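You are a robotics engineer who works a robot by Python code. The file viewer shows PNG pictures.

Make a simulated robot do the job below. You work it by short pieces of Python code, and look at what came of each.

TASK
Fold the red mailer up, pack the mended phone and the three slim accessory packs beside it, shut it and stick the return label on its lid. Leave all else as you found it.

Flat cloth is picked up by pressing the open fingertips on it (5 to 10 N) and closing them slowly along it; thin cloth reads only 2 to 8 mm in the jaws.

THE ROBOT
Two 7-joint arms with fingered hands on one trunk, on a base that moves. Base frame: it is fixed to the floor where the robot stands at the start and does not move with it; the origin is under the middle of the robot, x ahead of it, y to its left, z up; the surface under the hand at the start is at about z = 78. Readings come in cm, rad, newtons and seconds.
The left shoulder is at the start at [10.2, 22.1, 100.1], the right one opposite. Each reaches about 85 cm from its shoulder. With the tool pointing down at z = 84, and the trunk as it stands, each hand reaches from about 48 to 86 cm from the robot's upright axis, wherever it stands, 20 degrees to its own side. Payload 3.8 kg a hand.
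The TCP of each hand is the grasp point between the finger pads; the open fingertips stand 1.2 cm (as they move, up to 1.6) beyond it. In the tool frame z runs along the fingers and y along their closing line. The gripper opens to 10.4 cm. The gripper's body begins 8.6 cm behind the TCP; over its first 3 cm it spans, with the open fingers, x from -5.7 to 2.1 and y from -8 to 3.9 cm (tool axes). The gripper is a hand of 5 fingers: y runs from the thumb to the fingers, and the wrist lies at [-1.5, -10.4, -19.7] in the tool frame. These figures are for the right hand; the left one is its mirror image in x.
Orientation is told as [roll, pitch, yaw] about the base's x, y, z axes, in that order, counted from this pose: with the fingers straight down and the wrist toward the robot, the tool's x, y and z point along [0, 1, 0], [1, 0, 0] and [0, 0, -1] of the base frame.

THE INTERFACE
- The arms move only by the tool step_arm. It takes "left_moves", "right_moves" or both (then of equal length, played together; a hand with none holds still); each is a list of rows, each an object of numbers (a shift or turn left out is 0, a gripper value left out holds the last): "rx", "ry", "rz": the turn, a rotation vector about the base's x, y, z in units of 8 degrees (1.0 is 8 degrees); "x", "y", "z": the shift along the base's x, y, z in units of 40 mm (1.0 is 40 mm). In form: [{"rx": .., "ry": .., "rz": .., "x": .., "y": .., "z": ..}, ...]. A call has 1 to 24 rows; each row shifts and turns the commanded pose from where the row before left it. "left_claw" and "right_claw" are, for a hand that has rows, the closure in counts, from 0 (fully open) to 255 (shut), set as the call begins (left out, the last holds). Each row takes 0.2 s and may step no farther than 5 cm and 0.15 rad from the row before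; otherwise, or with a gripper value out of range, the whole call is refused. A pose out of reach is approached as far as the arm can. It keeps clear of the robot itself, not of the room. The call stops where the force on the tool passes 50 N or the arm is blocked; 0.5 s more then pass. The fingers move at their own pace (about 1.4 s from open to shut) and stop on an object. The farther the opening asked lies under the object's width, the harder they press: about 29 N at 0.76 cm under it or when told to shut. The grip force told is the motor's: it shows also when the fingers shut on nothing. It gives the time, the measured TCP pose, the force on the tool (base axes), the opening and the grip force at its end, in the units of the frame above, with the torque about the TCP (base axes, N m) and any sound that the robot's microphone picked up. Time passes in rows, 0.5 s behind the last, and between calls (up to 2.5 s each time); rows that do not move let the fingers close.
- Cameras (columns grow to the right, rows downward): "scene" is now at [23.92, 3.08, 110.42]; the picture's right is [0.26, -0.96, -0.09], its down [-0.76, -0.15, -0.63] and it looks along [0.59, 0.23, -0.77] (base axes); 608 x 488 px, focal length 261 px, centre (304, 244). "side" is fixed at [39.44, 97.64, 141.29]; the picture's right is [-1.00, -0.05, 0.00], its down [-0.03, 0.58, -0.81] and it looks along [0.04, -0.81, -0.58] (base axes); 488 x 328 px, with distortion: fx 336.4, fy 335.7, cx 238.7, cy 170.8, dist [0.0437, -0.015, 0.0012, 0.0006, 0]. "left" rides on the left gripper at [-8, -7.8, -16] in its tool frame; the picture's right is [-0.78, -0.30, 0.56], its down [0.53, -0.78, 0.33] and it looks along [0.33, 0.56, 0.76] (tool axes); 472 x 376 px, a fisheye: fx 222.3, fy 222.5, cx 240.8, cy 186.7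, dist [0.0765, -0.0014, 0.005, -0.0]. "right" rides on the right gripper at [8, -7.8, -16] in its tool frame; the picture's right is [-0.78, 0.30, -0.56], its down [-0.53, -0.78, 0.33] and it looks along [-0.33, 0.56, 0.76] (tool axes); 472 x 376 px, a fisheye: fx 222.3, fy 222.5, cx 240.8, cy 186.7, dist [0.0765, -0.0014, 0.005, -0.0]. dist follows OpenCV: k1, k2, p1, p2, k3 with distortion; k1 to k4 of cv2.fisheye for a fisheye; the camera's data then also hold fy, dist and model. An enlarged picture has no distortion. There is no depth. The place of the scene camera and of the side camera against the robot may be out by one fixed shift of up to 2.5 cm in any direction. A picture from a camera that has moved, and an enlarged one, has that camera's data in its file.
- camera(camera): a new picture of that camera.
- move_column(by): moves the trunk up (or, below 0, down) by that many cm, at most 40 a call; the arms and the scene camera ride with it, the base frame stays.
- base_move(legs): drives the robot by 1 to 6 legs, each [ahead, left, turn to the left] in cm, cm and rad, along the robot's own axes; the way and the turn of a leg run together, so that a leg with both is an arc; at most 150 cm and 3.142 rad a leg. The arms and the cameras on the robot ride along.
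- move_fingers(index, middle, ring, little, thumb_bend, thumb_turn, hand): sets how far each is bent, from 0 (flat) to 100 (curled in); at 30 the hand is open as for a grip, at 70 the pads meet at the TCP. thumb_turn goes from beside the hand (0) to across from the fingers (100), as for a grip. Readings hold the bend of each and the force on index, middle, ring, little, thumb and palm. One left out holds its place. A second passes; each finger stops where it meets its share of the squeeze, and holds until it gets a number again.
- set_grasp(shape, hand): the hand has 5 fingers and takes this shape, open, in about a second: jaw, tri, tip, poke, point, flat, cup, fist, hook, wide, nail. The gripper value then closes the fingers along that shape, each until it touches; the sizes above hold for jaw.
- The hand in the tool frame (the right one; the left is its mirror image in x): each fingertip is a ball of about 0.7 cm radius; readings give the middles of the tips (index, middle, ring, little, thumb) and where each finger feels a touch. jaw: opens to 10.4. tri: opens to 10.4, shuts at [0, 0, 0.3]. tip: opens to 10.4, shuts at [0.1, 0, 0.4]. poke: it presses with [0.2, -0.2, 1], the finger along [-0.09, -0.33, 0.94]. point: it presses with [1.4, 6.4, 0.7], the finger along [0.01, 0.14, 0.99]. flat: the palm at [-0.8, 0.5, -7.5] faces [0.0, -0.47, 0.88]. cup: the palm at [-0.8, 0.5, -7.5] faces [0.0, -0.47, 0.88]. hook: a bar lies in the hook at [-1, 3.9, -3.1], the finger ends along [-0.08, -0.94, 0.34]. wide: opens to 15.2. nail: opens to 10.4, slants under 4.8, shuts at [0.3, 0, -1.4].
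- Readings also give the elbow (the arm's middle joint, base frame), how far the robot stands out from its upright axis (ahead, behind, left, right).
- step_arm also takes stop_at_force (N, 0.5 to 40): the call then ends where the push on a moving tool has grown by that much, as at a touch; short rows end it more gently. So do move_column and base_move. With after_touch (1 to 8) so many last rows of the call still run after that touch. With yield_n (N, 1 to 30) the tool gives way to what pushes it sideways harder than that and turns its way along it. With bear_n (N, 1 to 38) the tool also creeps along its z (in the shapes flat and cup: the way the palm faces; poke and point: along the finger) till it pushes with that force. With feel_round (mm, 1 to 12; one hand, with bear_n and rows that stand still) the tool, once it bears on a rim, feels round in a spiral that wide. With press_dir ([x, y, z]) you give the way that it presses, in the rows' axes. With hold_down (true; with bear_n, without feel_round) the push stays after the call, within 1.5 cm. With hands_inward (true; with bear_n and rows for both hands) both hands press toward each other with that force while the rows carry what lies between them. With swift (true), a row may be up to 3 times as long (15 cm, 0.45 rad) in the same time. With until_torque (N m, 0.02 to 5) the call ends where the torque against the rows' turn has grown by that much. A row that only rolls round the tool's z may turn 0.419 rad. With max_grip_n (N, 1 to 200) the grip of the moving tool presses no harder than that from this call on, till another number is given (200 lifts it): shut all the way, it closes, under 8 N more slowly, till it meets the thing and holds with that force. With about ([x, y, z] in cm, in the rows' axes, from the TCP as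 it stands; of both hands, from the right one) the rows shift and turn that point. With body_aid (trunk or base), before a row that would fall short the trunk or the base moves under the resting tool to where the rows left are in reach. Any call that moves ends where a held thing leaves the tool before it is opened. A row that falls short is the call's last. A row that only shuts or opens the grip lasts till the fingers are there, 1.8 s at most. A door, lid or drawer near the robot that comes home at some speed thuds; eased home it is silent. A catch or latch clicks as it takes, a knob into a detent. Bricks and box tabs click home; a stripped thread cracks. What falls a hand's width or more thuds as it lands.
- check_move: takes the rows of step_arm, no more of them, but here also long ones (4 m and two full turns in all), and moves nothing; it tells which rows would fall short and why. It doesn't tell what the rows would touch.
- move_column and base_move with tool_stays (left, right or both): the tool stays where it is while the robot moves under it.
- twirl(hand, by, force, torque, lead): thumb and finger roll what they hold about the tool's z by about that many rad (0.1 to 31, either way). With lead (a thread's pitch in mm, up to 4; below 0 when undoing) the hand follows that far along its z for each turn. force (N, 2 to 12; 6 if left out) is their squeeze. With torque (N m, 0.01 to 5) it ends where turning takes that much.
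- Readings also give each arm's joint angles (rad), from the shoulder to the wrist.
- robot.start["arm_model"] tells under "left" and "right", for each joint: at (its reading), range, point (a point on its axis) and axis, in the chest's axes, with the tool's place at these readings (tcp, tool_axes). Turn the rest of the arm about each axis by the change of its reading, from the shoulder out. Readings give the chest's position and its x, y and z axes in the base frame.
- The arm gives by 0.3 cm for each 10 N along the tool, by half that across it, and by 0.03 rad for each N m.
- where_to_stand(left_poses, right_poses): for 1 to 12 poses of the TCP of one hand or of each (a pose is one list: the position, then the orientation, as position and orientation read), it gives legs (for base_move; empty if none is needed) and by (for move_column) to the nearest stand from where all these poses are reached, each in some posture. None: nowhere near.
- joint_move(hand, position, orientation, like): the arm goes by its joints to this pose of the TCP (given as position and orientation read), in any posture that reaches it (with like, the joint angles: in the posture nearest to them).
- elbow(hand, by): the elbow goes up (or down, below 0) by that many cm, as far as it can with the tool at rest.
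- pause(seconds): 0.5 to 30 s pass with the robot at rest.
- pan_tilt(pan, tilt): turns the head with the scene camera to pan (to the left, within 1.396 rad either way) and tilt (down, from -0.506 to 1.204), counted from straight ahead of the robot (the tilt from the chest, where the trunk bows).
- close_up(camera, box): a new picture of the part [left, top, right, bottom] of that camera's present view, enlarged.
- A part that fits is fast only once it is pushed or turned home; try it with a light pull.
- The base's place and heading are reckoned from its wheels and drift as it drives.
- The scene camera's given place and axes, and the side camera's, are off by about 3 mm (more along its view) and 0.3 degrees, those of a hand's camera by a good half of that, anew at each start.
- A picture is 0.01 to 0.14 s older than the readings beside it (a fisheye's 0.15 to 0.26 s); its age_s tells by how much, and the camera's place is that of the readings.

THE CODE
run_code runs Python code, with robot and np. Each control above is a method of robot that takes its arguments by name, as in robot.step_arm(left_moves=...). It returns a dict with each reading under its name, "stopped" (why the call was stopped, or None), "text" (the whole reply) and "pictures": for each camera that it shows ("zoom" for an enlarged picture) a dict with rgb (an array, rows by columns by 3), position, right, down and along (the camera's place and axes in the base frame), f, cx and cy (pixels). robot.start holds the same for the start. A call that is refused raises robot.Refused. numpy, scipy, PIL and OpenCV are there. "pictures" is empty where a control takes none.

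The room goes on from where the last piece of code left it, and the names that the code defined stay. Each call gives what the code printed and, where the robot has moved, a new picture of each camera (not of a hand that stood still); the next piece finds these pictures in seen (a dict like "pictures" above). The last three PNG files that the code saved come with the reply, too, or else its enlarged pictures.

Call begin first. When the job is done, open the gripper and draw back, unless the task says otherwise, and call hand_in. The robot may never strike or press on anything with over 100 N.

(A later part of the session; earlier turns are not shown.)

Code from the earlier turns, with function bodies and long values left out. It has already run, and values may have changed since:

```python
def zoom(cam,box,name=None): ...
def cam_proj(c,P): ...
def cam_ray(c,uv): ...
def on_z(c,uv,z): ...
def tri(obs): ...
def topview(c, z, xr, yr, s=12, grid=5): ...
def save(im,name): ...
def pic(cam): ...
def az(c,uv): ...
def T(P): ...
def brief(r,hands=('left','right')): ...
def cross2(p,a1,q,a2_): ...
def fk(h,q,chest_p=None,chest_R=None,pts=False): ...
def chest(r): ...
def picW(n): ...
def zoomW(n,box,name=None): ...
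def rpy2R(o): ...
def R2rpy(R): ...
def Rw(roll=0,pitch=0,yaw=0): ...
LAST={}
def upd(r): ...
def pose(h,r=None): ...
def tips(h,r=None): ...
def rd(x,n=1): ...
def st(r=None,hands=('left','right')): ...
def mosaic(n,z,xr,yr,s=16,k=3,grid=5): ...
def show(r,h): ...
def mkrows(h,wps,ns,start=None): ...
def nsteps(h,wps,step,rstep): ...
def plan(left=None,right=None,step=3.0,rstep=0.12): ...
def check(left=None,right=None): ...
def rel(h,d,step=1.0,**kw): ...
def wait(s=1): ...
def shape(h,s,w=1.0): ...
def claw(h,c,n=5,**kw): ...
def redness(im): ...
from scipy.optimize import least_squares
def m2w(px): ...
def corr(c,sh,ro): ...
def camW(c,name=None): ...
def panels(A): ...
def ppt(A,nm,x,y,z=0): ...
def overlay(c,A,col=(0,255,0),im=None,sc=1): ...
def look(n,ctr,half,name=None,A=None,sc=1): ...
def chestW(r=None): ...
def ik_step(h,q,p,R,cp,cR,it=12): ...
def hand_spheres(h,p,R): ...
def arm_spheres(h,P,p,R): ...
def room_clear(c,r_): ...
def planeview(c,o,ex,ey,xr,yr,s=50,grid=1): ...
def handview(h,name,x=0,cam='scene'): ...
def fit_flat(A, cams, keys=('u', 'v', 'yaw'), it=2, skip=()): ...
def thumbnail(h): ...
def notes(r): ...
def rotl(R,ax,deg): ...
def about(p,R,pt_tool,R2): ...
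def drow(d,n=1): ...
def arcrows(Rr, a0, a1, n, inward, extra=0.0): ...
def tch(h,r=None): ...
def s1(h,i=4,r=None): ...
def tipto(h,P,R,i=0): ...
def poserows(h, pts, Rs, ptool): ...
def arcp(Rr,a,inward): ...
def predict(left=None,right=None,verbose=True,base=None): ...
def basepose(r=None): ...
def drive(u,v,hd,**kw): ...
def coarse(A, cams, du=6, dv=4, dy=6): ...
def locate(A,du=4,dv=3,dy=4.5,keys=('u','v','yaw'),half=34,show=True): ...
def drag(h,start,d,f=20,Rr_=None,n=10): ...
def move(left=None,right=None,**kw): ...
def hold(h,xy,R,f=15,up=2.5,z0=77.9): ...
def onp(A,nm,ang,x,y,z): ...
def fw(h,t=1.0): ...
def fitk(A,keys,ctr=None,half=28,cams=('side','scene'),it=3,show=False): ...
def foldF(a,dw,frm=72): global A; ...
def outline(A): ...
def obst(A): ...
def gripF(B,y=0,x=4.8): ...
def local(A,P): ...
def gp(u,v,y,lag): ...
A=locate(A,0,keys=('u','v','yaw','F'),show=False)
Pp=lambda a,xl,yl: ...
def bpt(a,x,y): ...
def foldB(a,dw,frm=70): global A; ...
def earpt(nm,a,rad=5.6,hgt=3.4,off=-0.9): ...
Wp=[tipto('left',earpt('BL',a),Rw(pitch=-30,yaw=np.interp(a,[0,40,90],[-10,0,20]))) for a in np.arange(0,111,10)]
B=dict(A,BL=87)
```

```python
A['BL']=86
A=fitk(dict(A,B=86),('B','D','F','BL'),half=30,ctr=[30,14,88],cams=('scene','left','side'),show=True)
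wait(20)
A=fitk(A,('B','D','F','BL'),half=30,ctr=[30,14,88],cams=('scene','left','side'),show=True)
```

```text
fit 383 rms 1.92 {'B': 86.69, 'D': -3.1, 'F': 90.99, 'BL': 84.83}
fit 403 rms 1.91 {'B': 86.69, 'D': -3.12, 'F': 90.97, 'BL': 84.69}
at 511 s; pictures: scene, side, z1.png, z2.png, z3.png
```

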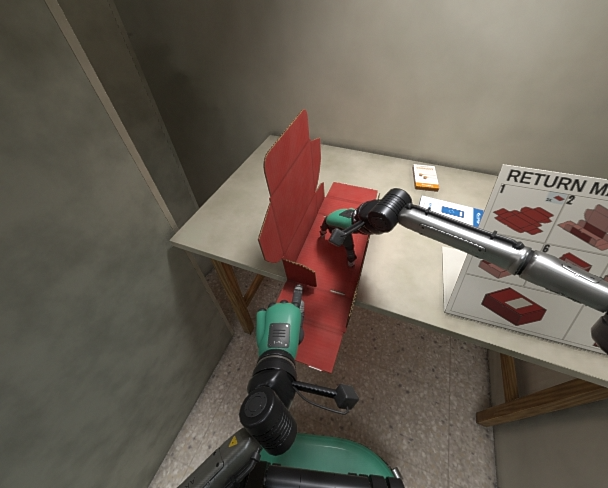

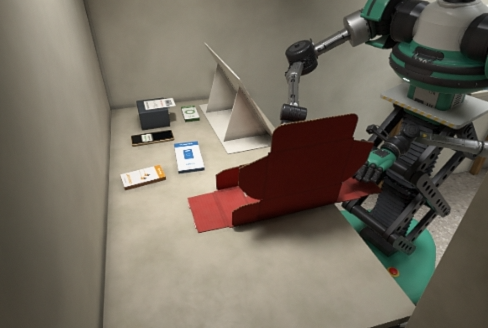

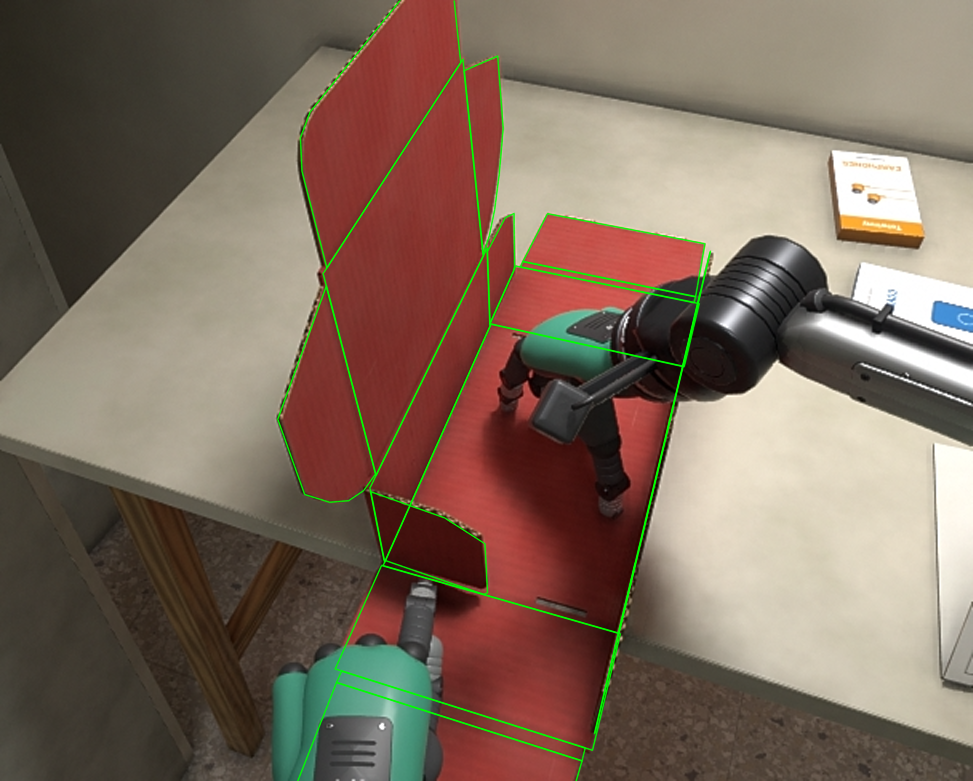

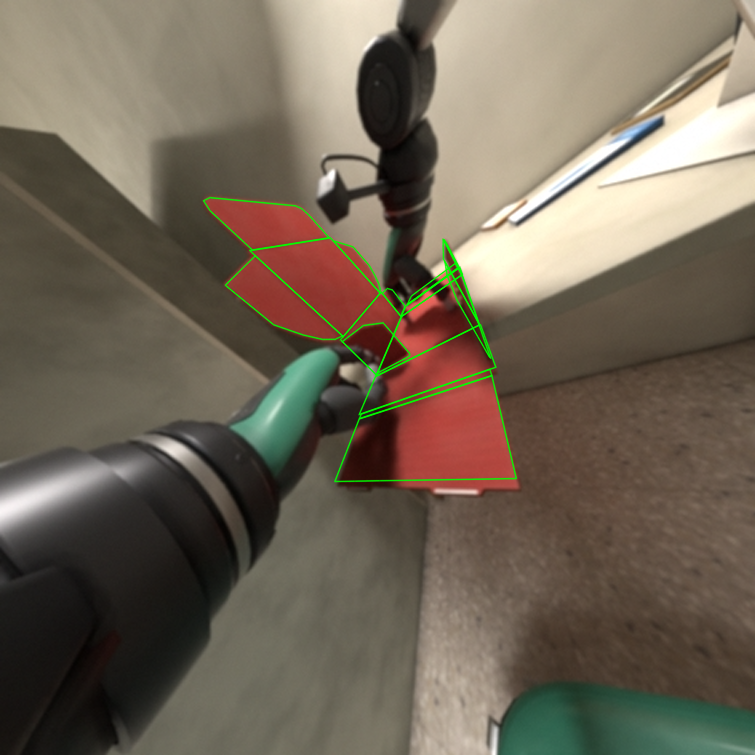

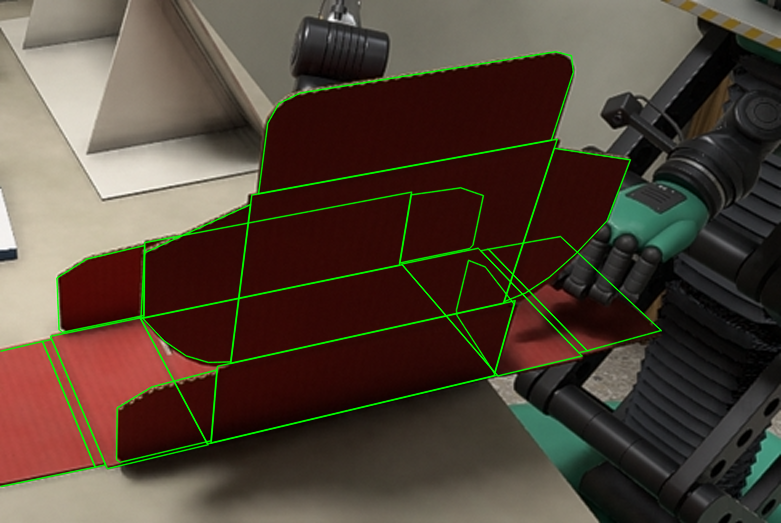

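```python
Wa=[tipto('left',[11.5,12,83.5],Rw(pitch=-22,yaw=5)),tipto('left',[12,0.2,83.5],Rw(pitch=-22,yaw=0)),tipto('left',earpt('FL',-12,rad=5.9),Rw(pitch=-25,yaw=5))]
Wp=[tipto('left',earpt('FL',a,rad=5.9),Rw(pitch=-25,yaw=np.interp(a,[0,40,90],[5,0,-5]))) for a in np.arange(0,113,14)]
predict(left=Wa+Wp); check(left=Wa+Wp)
```

```text
pred left err 0.000 q [0.01, 0.53, -0.73, 2.14, -0.34, -0.79, 0.75] elb [-27.1, 31.1, 91.1] {'table': 8.9}
 pred arm-arm 5.8
every row is in reach
left fingertips at the last pose, as now bent (base frame): [[19.8, 15.8, 81.6], [10.7, 16.0, 83.9], [9.8, 17.3, 84.3], [9.4, 18.5, 84.6], [15.9, 14.4, 82.7]]
at 513 s; pictures: scene, side
```

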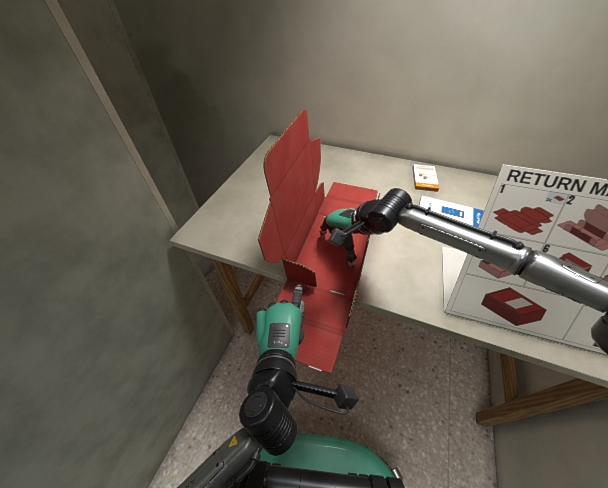

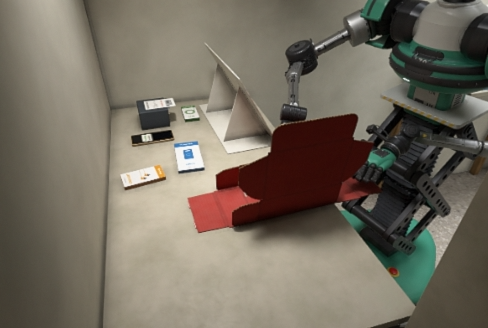

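```python
move(left=Wa,step=1.5); s1('left',0)
move(left=Wp,step=0.6,rstep=0.05); s1('left',0); wait(20); s1('left',0)
B=dict(A,FL=112); look('scene',[24,9,82],14,'z1.png',B,1.5)
move(left=[tipto('left',earpt('FL',a,rad=5.9),Rw(pitch=-25,yaw=-5)) for a in (100,90,80,70,60)]+[tipto('left',[13,8,84],Rw(pitch=-25,yaw=-5))],step=0.7,quiet=True); s1('left',0)
A=fitk(dict(A,FL=87),('B','D','F','BL','FL'),half=22,ctr=[26,10,84],cams=('scene','left','side'))
look('scene',[24,9,82],14,'z2.png',A,1.5);look('left',[22,10,82],12,'z3.png',A,1.5);
```

```text
t=518.9 stopped=None
  left p [11.47, 1.21, 79.28] rpy [0.1, -24.8, 4.7] F [-0.2, 0.3, 1.5] w 0.01 ff [0.0, 0.0, 0.0, 0.0, 0.1, 0.1] elb [-32.2, 20.9, 89.8]
left tip [17.27, 0.22, 81.9] F [-0.2, 0.3, 1.5] ff [0.0, 0.0, 0.0, 0.0, 0.1, 0.1] [(0, [-1.02, 7.09, 0.49])] 
t=525.4 stopped=None
  left p [18.19, 10.35, 78.67] rpy [-0.5, -25.1, -4.7] F [-0.3, -0.3, 0.1] w 0.0 ff [0.8, 0.0, 0.0, 0.0, 0.0, 0.1] elb [-27.0, 31.2, 91.2]
left tip [23.84, 8.52, 81.38] F [-0.3, -0.3, 0.1] ff [0.8, 0.0, 0.0, 0.0, 0.0, 0.1] [(0, [-1.9, 7.03, 0.53])] 
left tip [23.68, 8.59, 81.31] F [0.1, 0.3, -0.5] ff [0.4, 0.0, 0.0, 0.0, 0.0, 0.0] [(0, [-1.79, 6.73, 0.6])] 
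left tip [13.22, 7.98, 83.97] F [-0.2, -0.6, -0.4] ff [0.0, 0.0, 0.0, 0.0, 0.0, 0.1] [(0, [-1.79, 6.73, 0.6])] 
fit 275 rms 1.98 {'B': 85.73, 'D': -1.74, 'F': 87.95, 'BL': 20.58, 'FL': -57.42}
at 553 s; pictures: scene, left, side, z1.png, z2.png, z3.png
```

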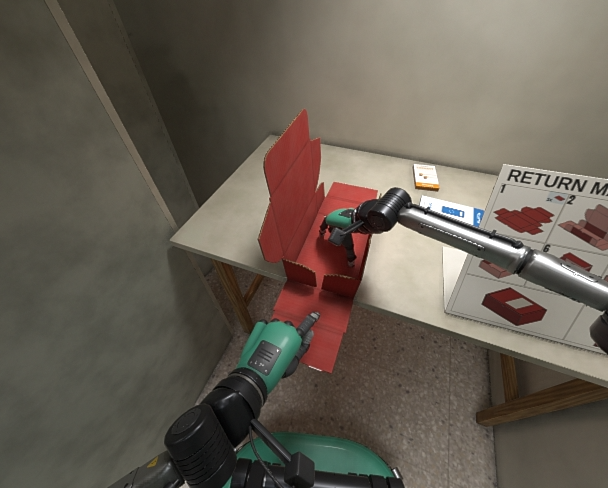

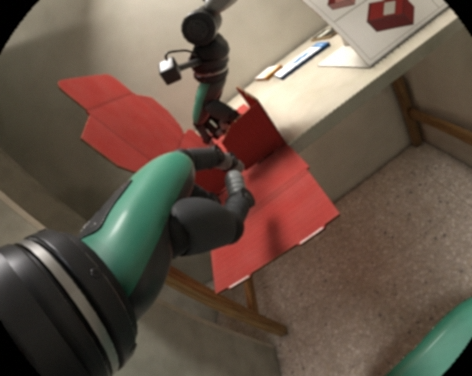

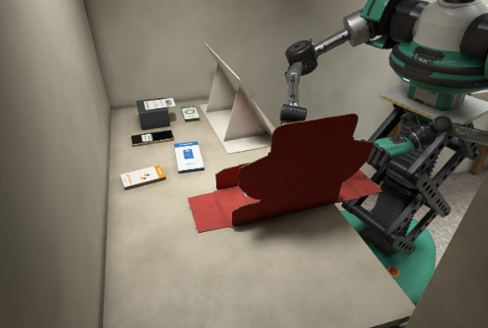

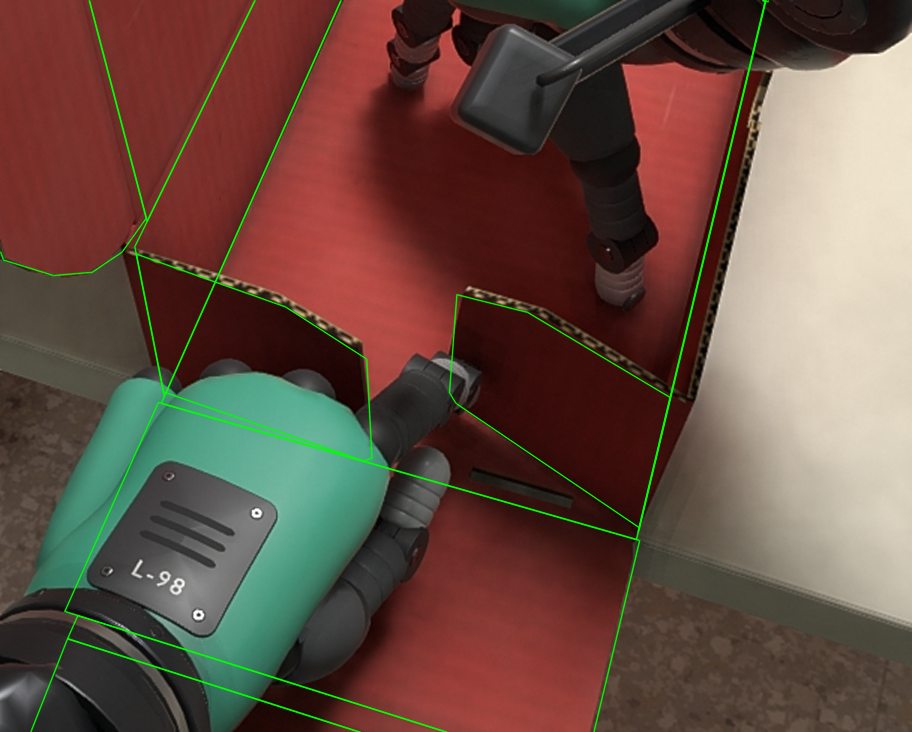

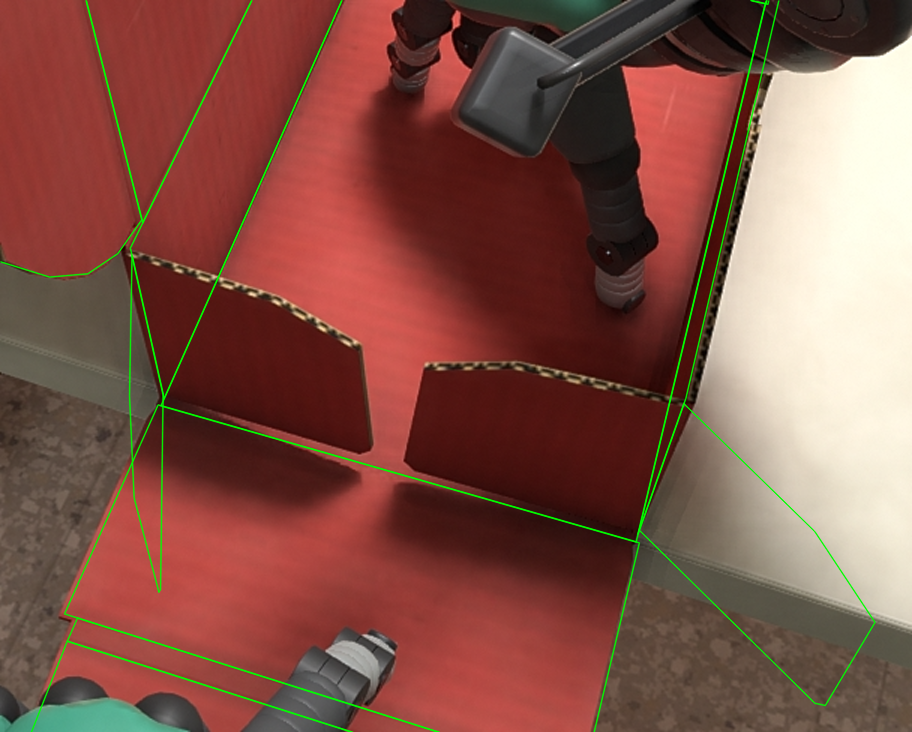

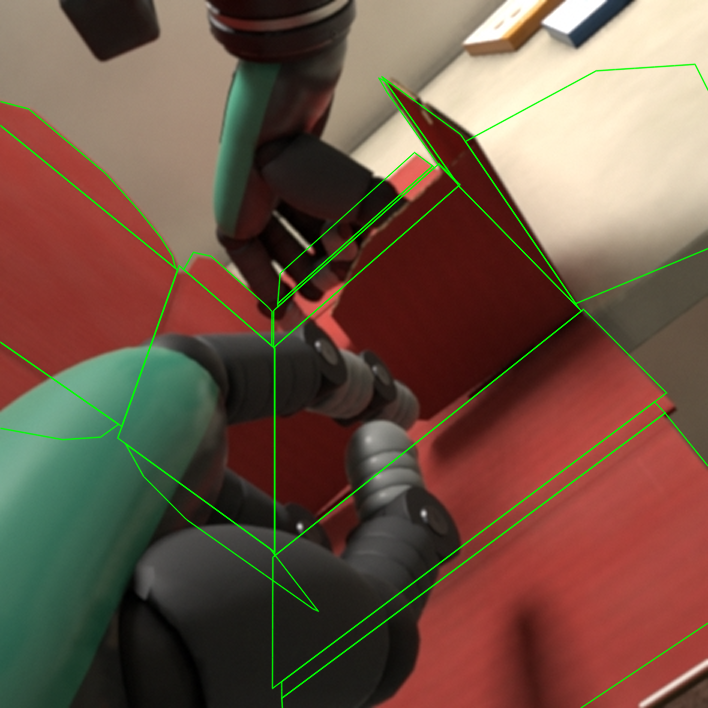

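```python
def fitpts(A,keys,obs):
    def f(x):
        B=dict(A); B.update(zip(keys,x)); return np.concatenate([cam_proj(c,ppt(B,nm,*l))[0]-np.array(uv,float) for c,nm,l,uv in obs])
    s=least_squares(f,[A.get(k,0) for k in keys]); B=dict(A); B.update({k:round(float(v),2) for k,v in zip(keys,s.x)})
    print('fitpts',{k:B[k] for k in keys},'max res %.1f'%np.abs(s.fun).max()); return B
z=look('scene',[24,9,82],14)
S=lambda x,y,s=1.5:((x+0.5)/s-0.5,(y+0.5)/s-0.5)
A.update(FL=90,BL=86)
A=fitpts(A,('F','FL','B','BL'),[(z,'FL',(7.28,5.9,-.07),S(427,365)),(z,'FL',(4.8,7.2,-.07),S(517,363)),(z,'FL',(7.28,0.6,-.07),S(405,460)),(z,'BL',(7.28,-5.9,-.07),S(360,346)),(z,'BL',(4.8,-7.2,-.07),S(275,297)),(z,'BL',(7.28,-0.6,-.07),S(372,447))])
move(right=(pose('right')[0]+[0,0,12],None),step=2)
shape('right','jaw',1.5)
Rh=rotl(Rw(yaw=92),'x',4)
predict(right=[([38.5,4.6,91],Rh),([38.5,4.6,80],Rh)]); print(rd(np.array(LAST['right_fingertips'])@Rh.T))
```

```text
fitpts {'F': 86.94, 'FL': 88.46, 'B': 84.01, 'BL': 87.21} max res 2.9
t=557.2 stopped=None
  right p [34.26, 9.65, 89.57] rpy [-0.1, 0.1, 55.0] F [0.8, 1.3, 0.0] w 9.26 ff [0.0, 0.1, 0.1, 0.0, 0.1, 0.1] elb [16.2, -29.9, 108.4]
 pred right err 0.000 q [1.23, 0.42, -1.26, 0.98, 1.63, -1.06, -0.96] elb [15.8, -25.7, 106.0] {'table': 8.1, 'sign': 2.6}
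 pred arm-arm 20.3
[[-0.8, 5.8, -0.6], [0.9, 5.9, -0.9], [2.4, 6.1, -0.4], [4.1, 6.0, 1.5], [0.2, -5.9, 0.2]]
at 560 s; pictures: scene, right, side, 561_zoom.png
```

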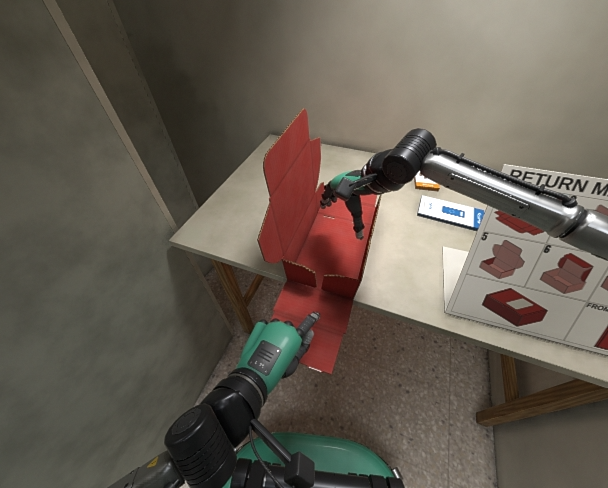

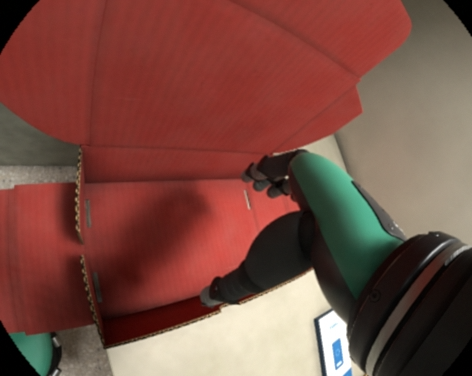

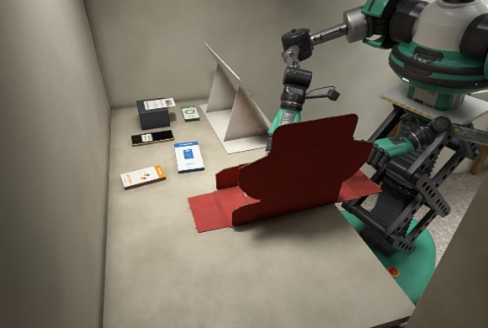

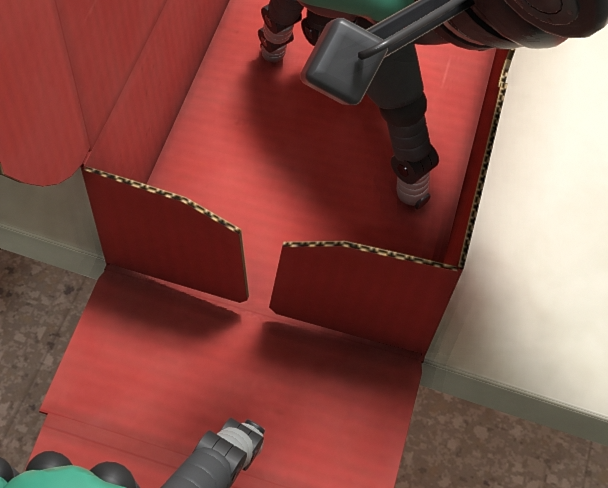

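```python
A.update(B=85.5,F=87.5,D=-2)
move(right=([38.5,4.6,91],Rh)); hold('right',[38.5,4.6],Rh,22,up=0,z0=80.3)
def spt(side,a,s,x=4.3,y=0,off=-0.9,s2=None):
    B=dict(A); B[side]=a; B[side+'1']=s/2 if s2 is None else s-s2; B[side+'2']=s/2 if s2 is None else s2
    return ppt(B,side+'2',x,y,off)
print(rd(spt('L',-8,0,y=-2)),rd(spt('L',45,15,y=-2)),rd(spt('L',90,20,y=-2)),rd(spt('L',90,90,y=-2)))
Wa=[tipto('left',[8,24,84],Rw(pitch=-35,yaw=-30)),tipto('left',[6,23,75],Rw(pitch=-55,yaw=-40)),tipto('left',[8,15,74.5],Rw(pitch=-58,yaw=-40))]
Wp=[tipto('left',spt('L',a,s,y=-3),Rw(pitch=pt,yaw=yw)) for a,s,pt,yw in ((-5,0,-58,-40),(10,6,-56,-36),(25,12,-52,-28),(40,16,-46,-18),(55,18,-40,-8))]
predict(left=Wa+Wp); check(left=Wa+Wp)
```

```text
t=563.2 stopped=None
  right p [38.57, 4.79, 90.86] rpy [-0.1, 3.6, 92.2] F [-0.2, -0.2, -0.8] w 9.6 ff [0.0, 0.0, 0.0, 0.1, 0.0, 0.1] elb [16.9, -27.8, 109.5]
t=568.0 stopped=None
  right p [38.58, 4.82, 79.55] rpy [-0.8, 1.3, 92.0] F [-3.1, -5.8, 22.4] w 9.52 ff [0.1, 22.6, 0.1, 0.0, 0.0, 0.1] elb [15.5, -26.0, 104.9]
    [(1, [-0.65, 6.02, 1.13])]
[9.5, 11.7, 75.6] [13.1, 11.9, 87.6] [22.8, 12.3, 91.1] [26.8, 12.5, 87.4]
 pred left err 0.001 q [-0.55, 0.71, -0.36, 2.42, -0.75, -0.36, 1.07] elb [-39.6, 33.0, 97.7] {'part': 4.7}
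 pred arm-arm 25.7
every row is in reach
left fingertips at the last pose, as now bent (base frame): [[9.9, 17.2, 89.0], [0.5, 17.8, 88.9], [-0.4, 19.1, 89.2], [-0.8, 20.2, 89.5], [5.8, 16.0, 89.0]]
at 568 s; pictures: scene, right, side
```

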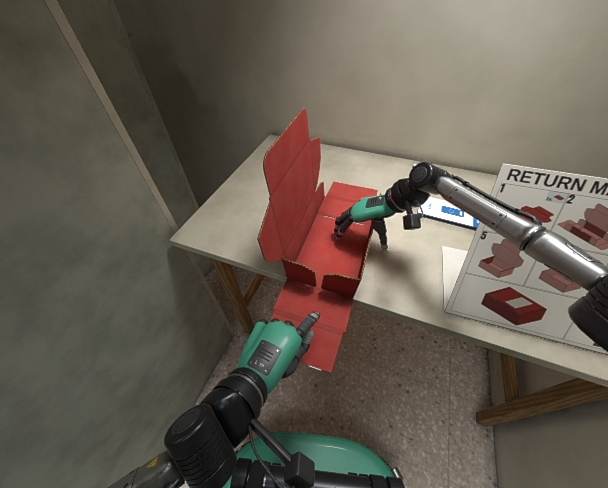

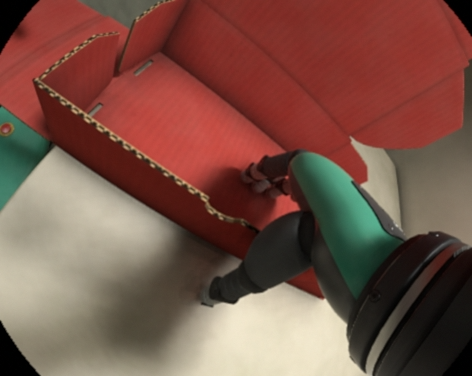

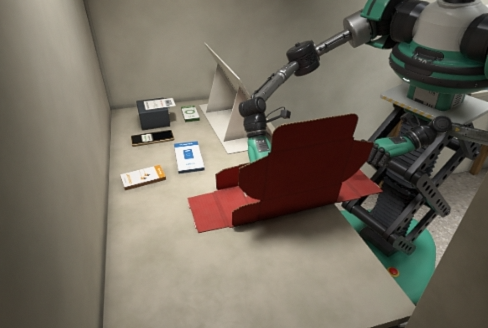

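```python
move(left=Wa,step=1.5); s1('left',0)
move(left=Wp,step=0.7,rstep=0.05); s1('left',0)
B=dict(A,L=55,L1=9,L2=9); B=fitk(B,('L','L1','L2'),ctr=[20,10,85],half=22,show=True)
```

```text
t=577.2 stopped=None
  left p [6.16, 18.08, 68.97] rpy [0.6, -58.2, -40.4] F [-0.5, -0.6, -0.1] w 9.6 ff [0.1, 0.1, 0.1, 0.1, 0.1, 0.0] elb [-34.4, 28.7, 91.7]
left tip [7.69, 14.91, 74.37] F [-0.5, -0.6, -0.1] ff [0.1, 0.1, 0.1, 0.1, 0.1, 0.0] [(0, [-1.79, 6.73, 0.6])] 
t=583.9 stopped=None
  left p [10.35, 15.18, 85.1] rpy [-0.5, -39.9, -7.4] F [-0.6, 0.2, -0.1] w 0.0 ff [0.9, 0.0, 0.1, 0.0, 0.0, 0.1] elb [-40.2, 32.3, 97.7]
left tip [14.94, 13.19, 89.08] F [-0.6, 0.2, -0.1] ff [0.9, 0.0, 0.1, 0.0, 0.0, 0.1] [(0, [-1.03, 6.93, 0.51])] 
fit 176 rms 2.38 {'L': 54.43, 'L1': 36.82, 'L2': -22.82}
at 584 s; pictures: scene, left, side, z1.png, z2.png
```

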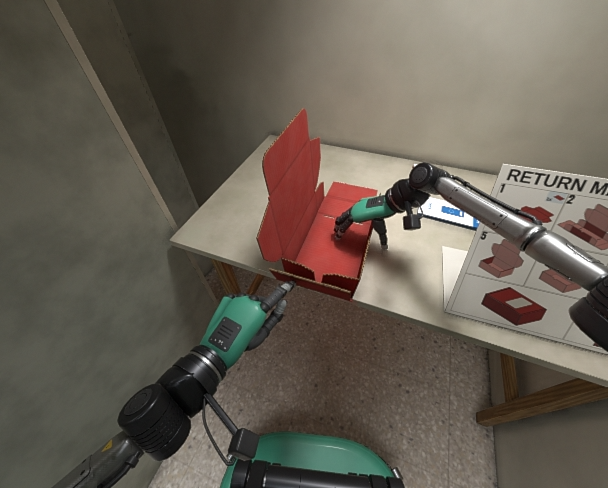

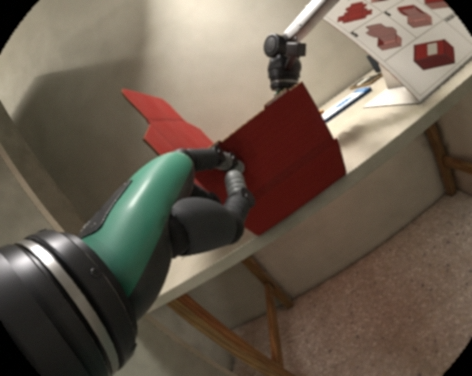

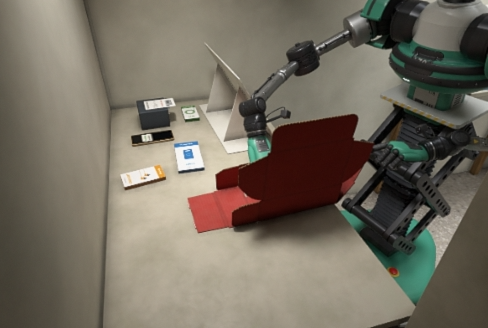

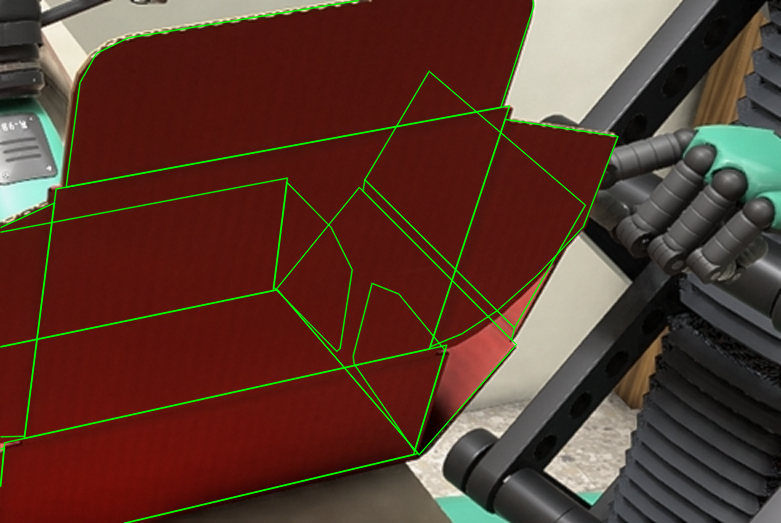

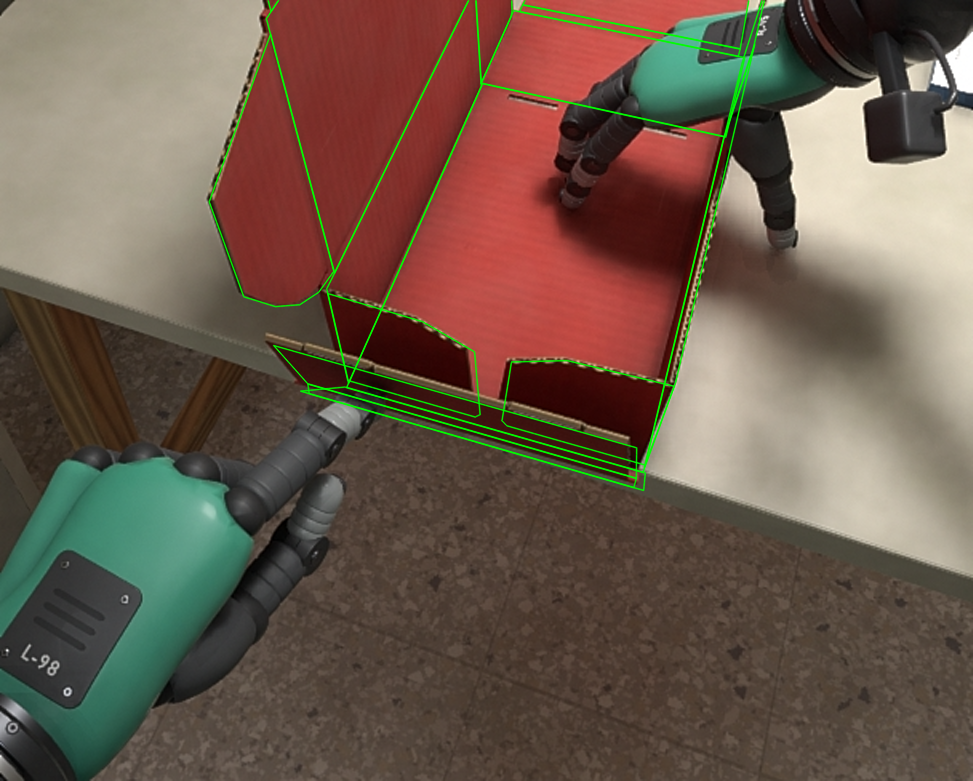

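```python
Wp=[tipto('left',spt('L',a,s,y=y,x=x),Rw(pitch=pt,yaw=0)) for a,s,pt,y,x in ((65,18,-38,-2,4.5),(78,18,-36,-1,4.7),(89,20,-34,0,5),(90,35,-30,0,5.2))]
move(left=Wp,step=0.6,rstep=0.05); s1('left',0)
B=dict(A,L=90,L1=18,L2=17); look('scene',[22,10,86],13,'z1.png',B,1.5); look('right',[23,10,84],12,'z2.png',None,1.5)
Wp=[tipto('left',spt('L',90,s,x=5.4),Rw(pitch=pt,yaw=0)) for s,pt in ((50,-22),(65,-14),(80,-6),(92,0))]
move(left=Wp,step=0.6,rstep=0.05); s1('left',0)
B=dict(A,L=90,L1=46,L2=46); look('right',[23,10,84],12,'z3.png',B,1.5);
```

```text
t=590.3 stopped=None
  left p [19.14, 11.6, 88.39] rpy [0.2, -30.3, -0.1] F [-1.4, -0.0, 0.3] w 9.62 ff [1.9, 0.0, 0.1, 0.0, 0.0, 0.1] elb [-26.8, 28.7, 89.9]
left tip [24.5, 10.24, 91.54] F [-1.4, -0.0, 0.3] ff [1.9, 0.0, 0.1, 0.0, 0.0, 0.1] [(0, [-0.98, 6.87, 0.47])] 
t=594.5 stopped=None
  left p [21.81, 11.98, 87.39] rpy [0.0, 0.1, 0.1] F [0.6, 0.8, 2.8] w 0.0 ff [1.9, 0.0, 0.1, 0.0, 0.0, 0.0] elb [-13.9, 26.5, 90.3]
left tip [28.04, 10.61, 87.34] F [0.6, 0.8, 2.8] ff [1.9, 0.0, 0.1, 0.0, 0.0, 0.0] [(0, [-1.45, 6.55, 0.46])]
at 595 s; pictures: scene, left, side, z1.png, z2.png, z3.png
```

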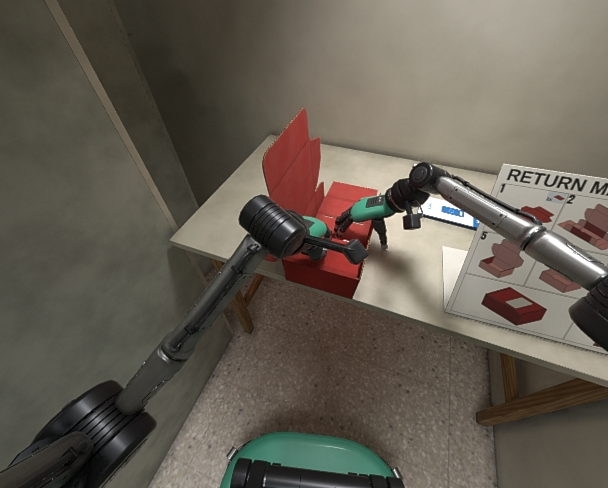

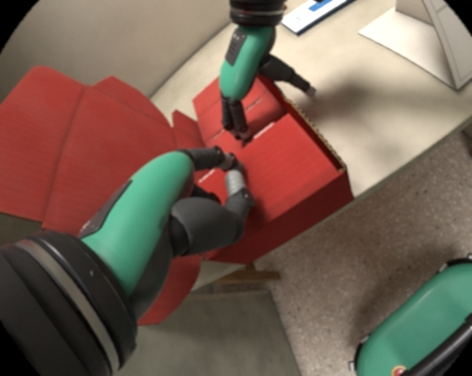

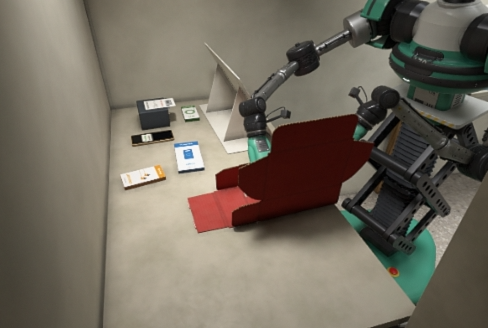

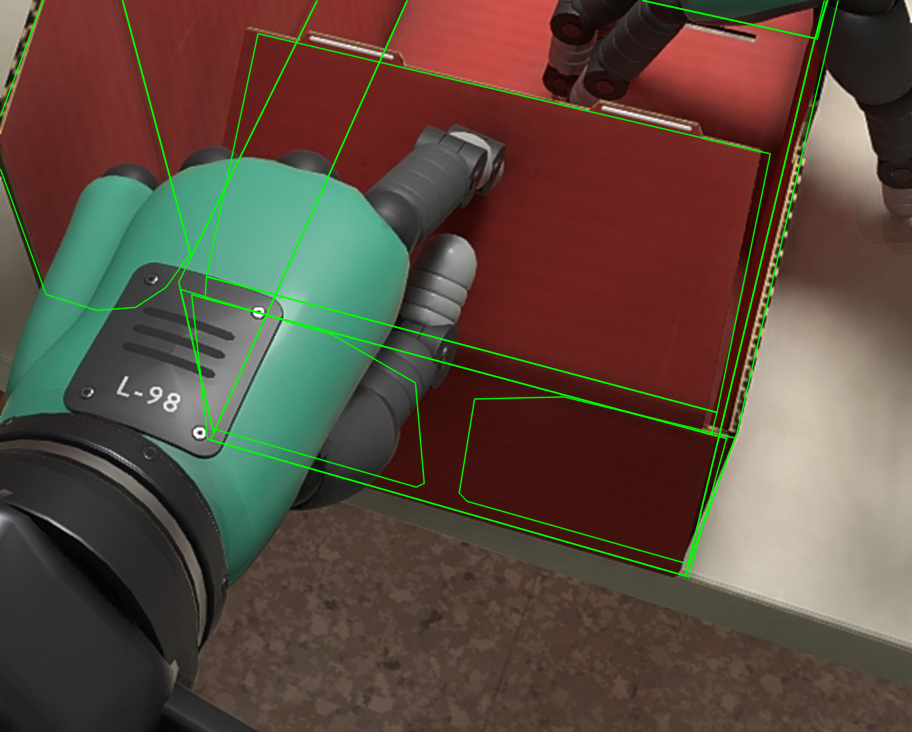

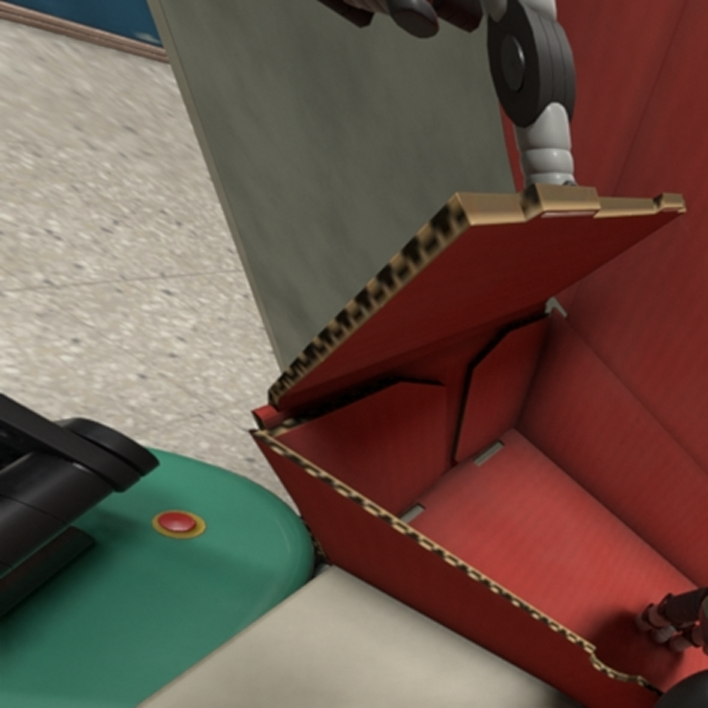

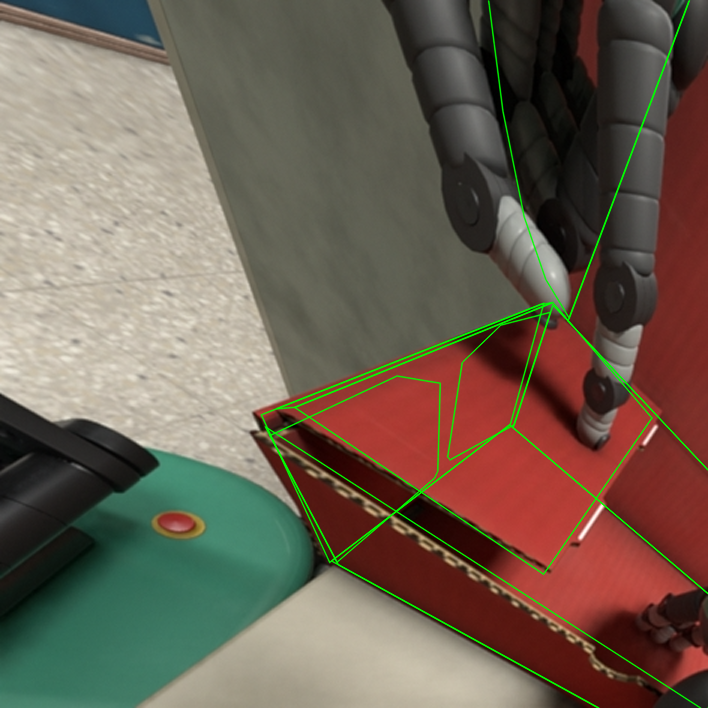

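```python
Wp=[tipto('left',spt('L',90,s,x=5.4),Rw(pitch=pt,yaw=0)) for s,pt in ((102,5),(114,10))]
move(left=Wp,step=0.5,rstep=0.05); s1('left',0); wait(15); s1('left',0)
look('right',[23,10,84],12,'z1.png',dict(A,L=90,L1=57,L2=57),1.5)
Wp=[tipto('left',P,Rw(pitch=pt,yaw=0)) for P,pt in (([28,10.3,87.5],0),([26,10.3,91],-10),([23,10.3,94],-15),([21,10.3,97],-15))]
move(left=Wp,step=0.7,rstep=0.05); s1('left',0)
shape('left','jaw',1.5); claw('left',120,n=4); print(LAST['left_fingertips'],LAST['left_gripper_width'])
look('right',[23,10,84],12,'z2.png',dict(A,L=70,L1=35,L2=35),1.5);
```

```text
t=597.9 stopped=None
  left p [21.95, 12.07, 86.14] rpy [-0.3, 9.7, 0.1] F [0.3, 0.1, 2.0] w 9.59 ff [1.7, 0.0, 0.0, 0.0, 0.0, 0.1] elb [-10.8, 26.6, 91.7]
left tip [28.14, 10.6, 85.18] F [0.3, 0.1, 2.0] ff [1.7, 0.0, 0.0, 0.0, 0.0, 0.1] [(0, [-1.41, 6.2, 0.48])] 
left tip [27.94, 10.75, 85.12] F [0.5, -0.4, 1.0] ff [1.1, 0.0, 0.0, 0.0, 0.0, 0.1] [(0, [-1.45, 6.06, 0.56])] 
 pred left err 0.055 q [0.31, 0.34, -0.62, 2.48, 0.01, -1.64, 0.5] elb [-17.8, 28.5, 90.4] {'reach': -0.1}
 pred arm-arm 10.8
Traceback (most recent call last):
  File "code59", line 5, in <module>
    move(left=Wp,step=0.7,rstep=0.05); s1('left',0)
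    ~~~~^^^^^^^^^^^^^^^^^^^^^^^^^^^^^
  File "code36", line 3, in move
    r=_mv(left,right,**kw)
  File "code31", line 8, in move
    predict(left,right); raise RuntimeError('guard %s arm-arm %.1f'%(bad,dm))
                         ^^^^^^^^^^^^^^^^^^^^^^^^^^^^^^^^^^^^^^^^^^^^^^^^^^^^
RuntimeError: guard [('left', 'reach', np.float64(-0.06))] arm-arm 10.8
at 613 s; pictures: scene, left, side, z1.png
```

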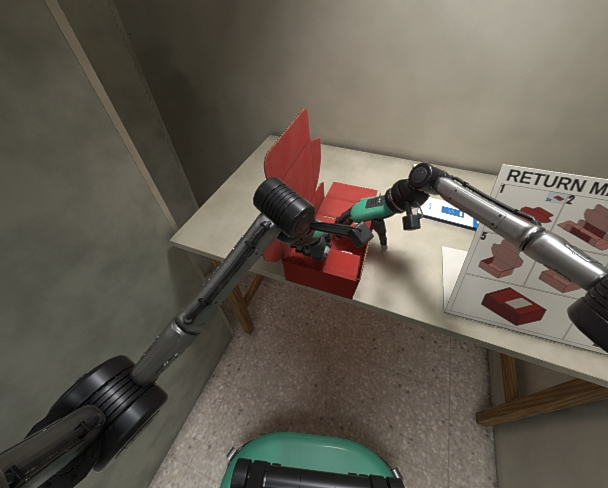

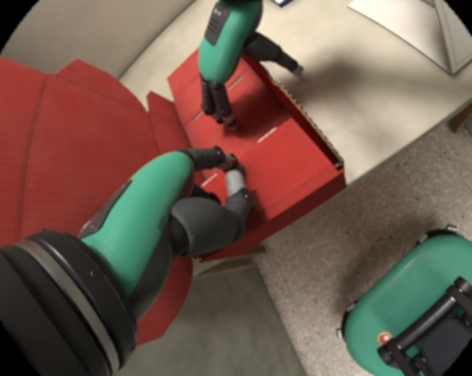

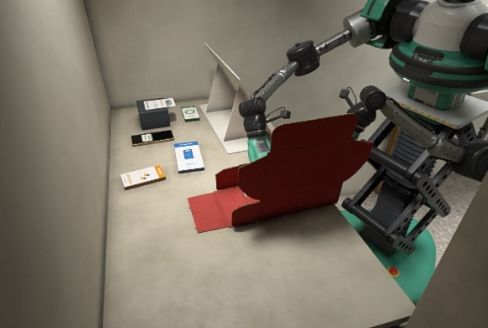

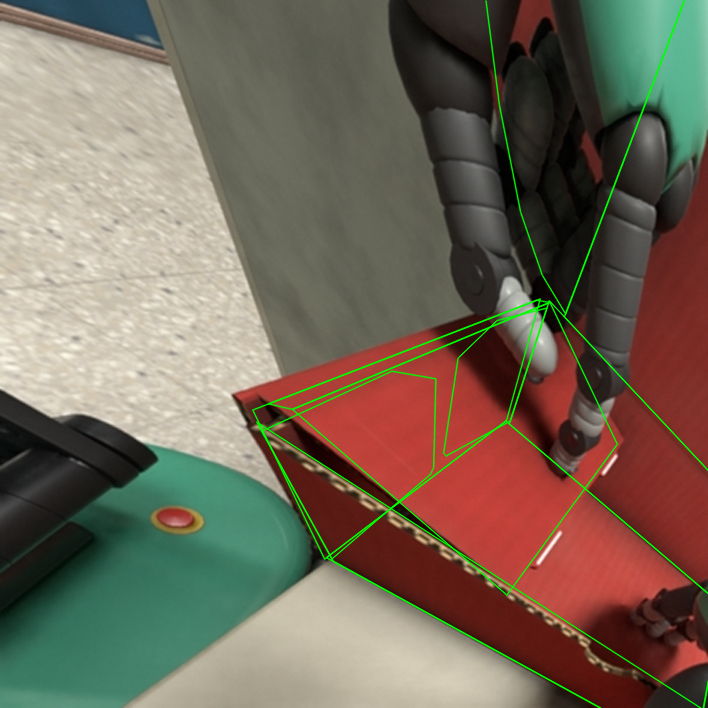

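```python
Wp=[tipto('left',P,Rw(pitch=pt,yaw=0)) for P,pt in (([28,10.3,87.5],3),([27,10.3,91],0),([27,10.3,95],0))]
move(left=Wp,step=0.7,rstep=0.05); s1('left',0)
shape('left','jaw',1.5); claw('left',120,n=4); print(LAST['left_fingertips'],LAST['left_gripper_width'])
z=look('right',[23,10,84],12,'z2.png',dict(A,L=70,L1=40,L2=40),1.5); zs=look('scene',[22,10,84],13,'z1.png',dict(A,L=70,L1=40,L2=40),1.5);
```

```text
t=618.5 stopped=None
  left p [20.93, 11.47, 94.79] rpy [0.3, 0.4, -0.1] F [-0.3, 0.4, -1.0] w 0.0 ff [0.1, 0.1, 0.0, 0.1, 0.0, 0.0] elb [-9.3, 27.9, 92.9]
left tip [27.17, 9.99, 94.73] F [-0.3, 0.4, -1.0] ff [0.1, 0.1, 0.0, 0.1, 0.0, 0.0] [(0, [-1.45, 6.06, 0.56])] 
[[-0.63, 3.33, 0.41], [1.07, 3.47, 0.3], [2.66, 3.48, -0.07], [4.23, 3.42, -1.02], [0.04, -3.49, 0.38]] 5.41
at 624 s; pictures: scene, left, side, z2.png, z1.png
```

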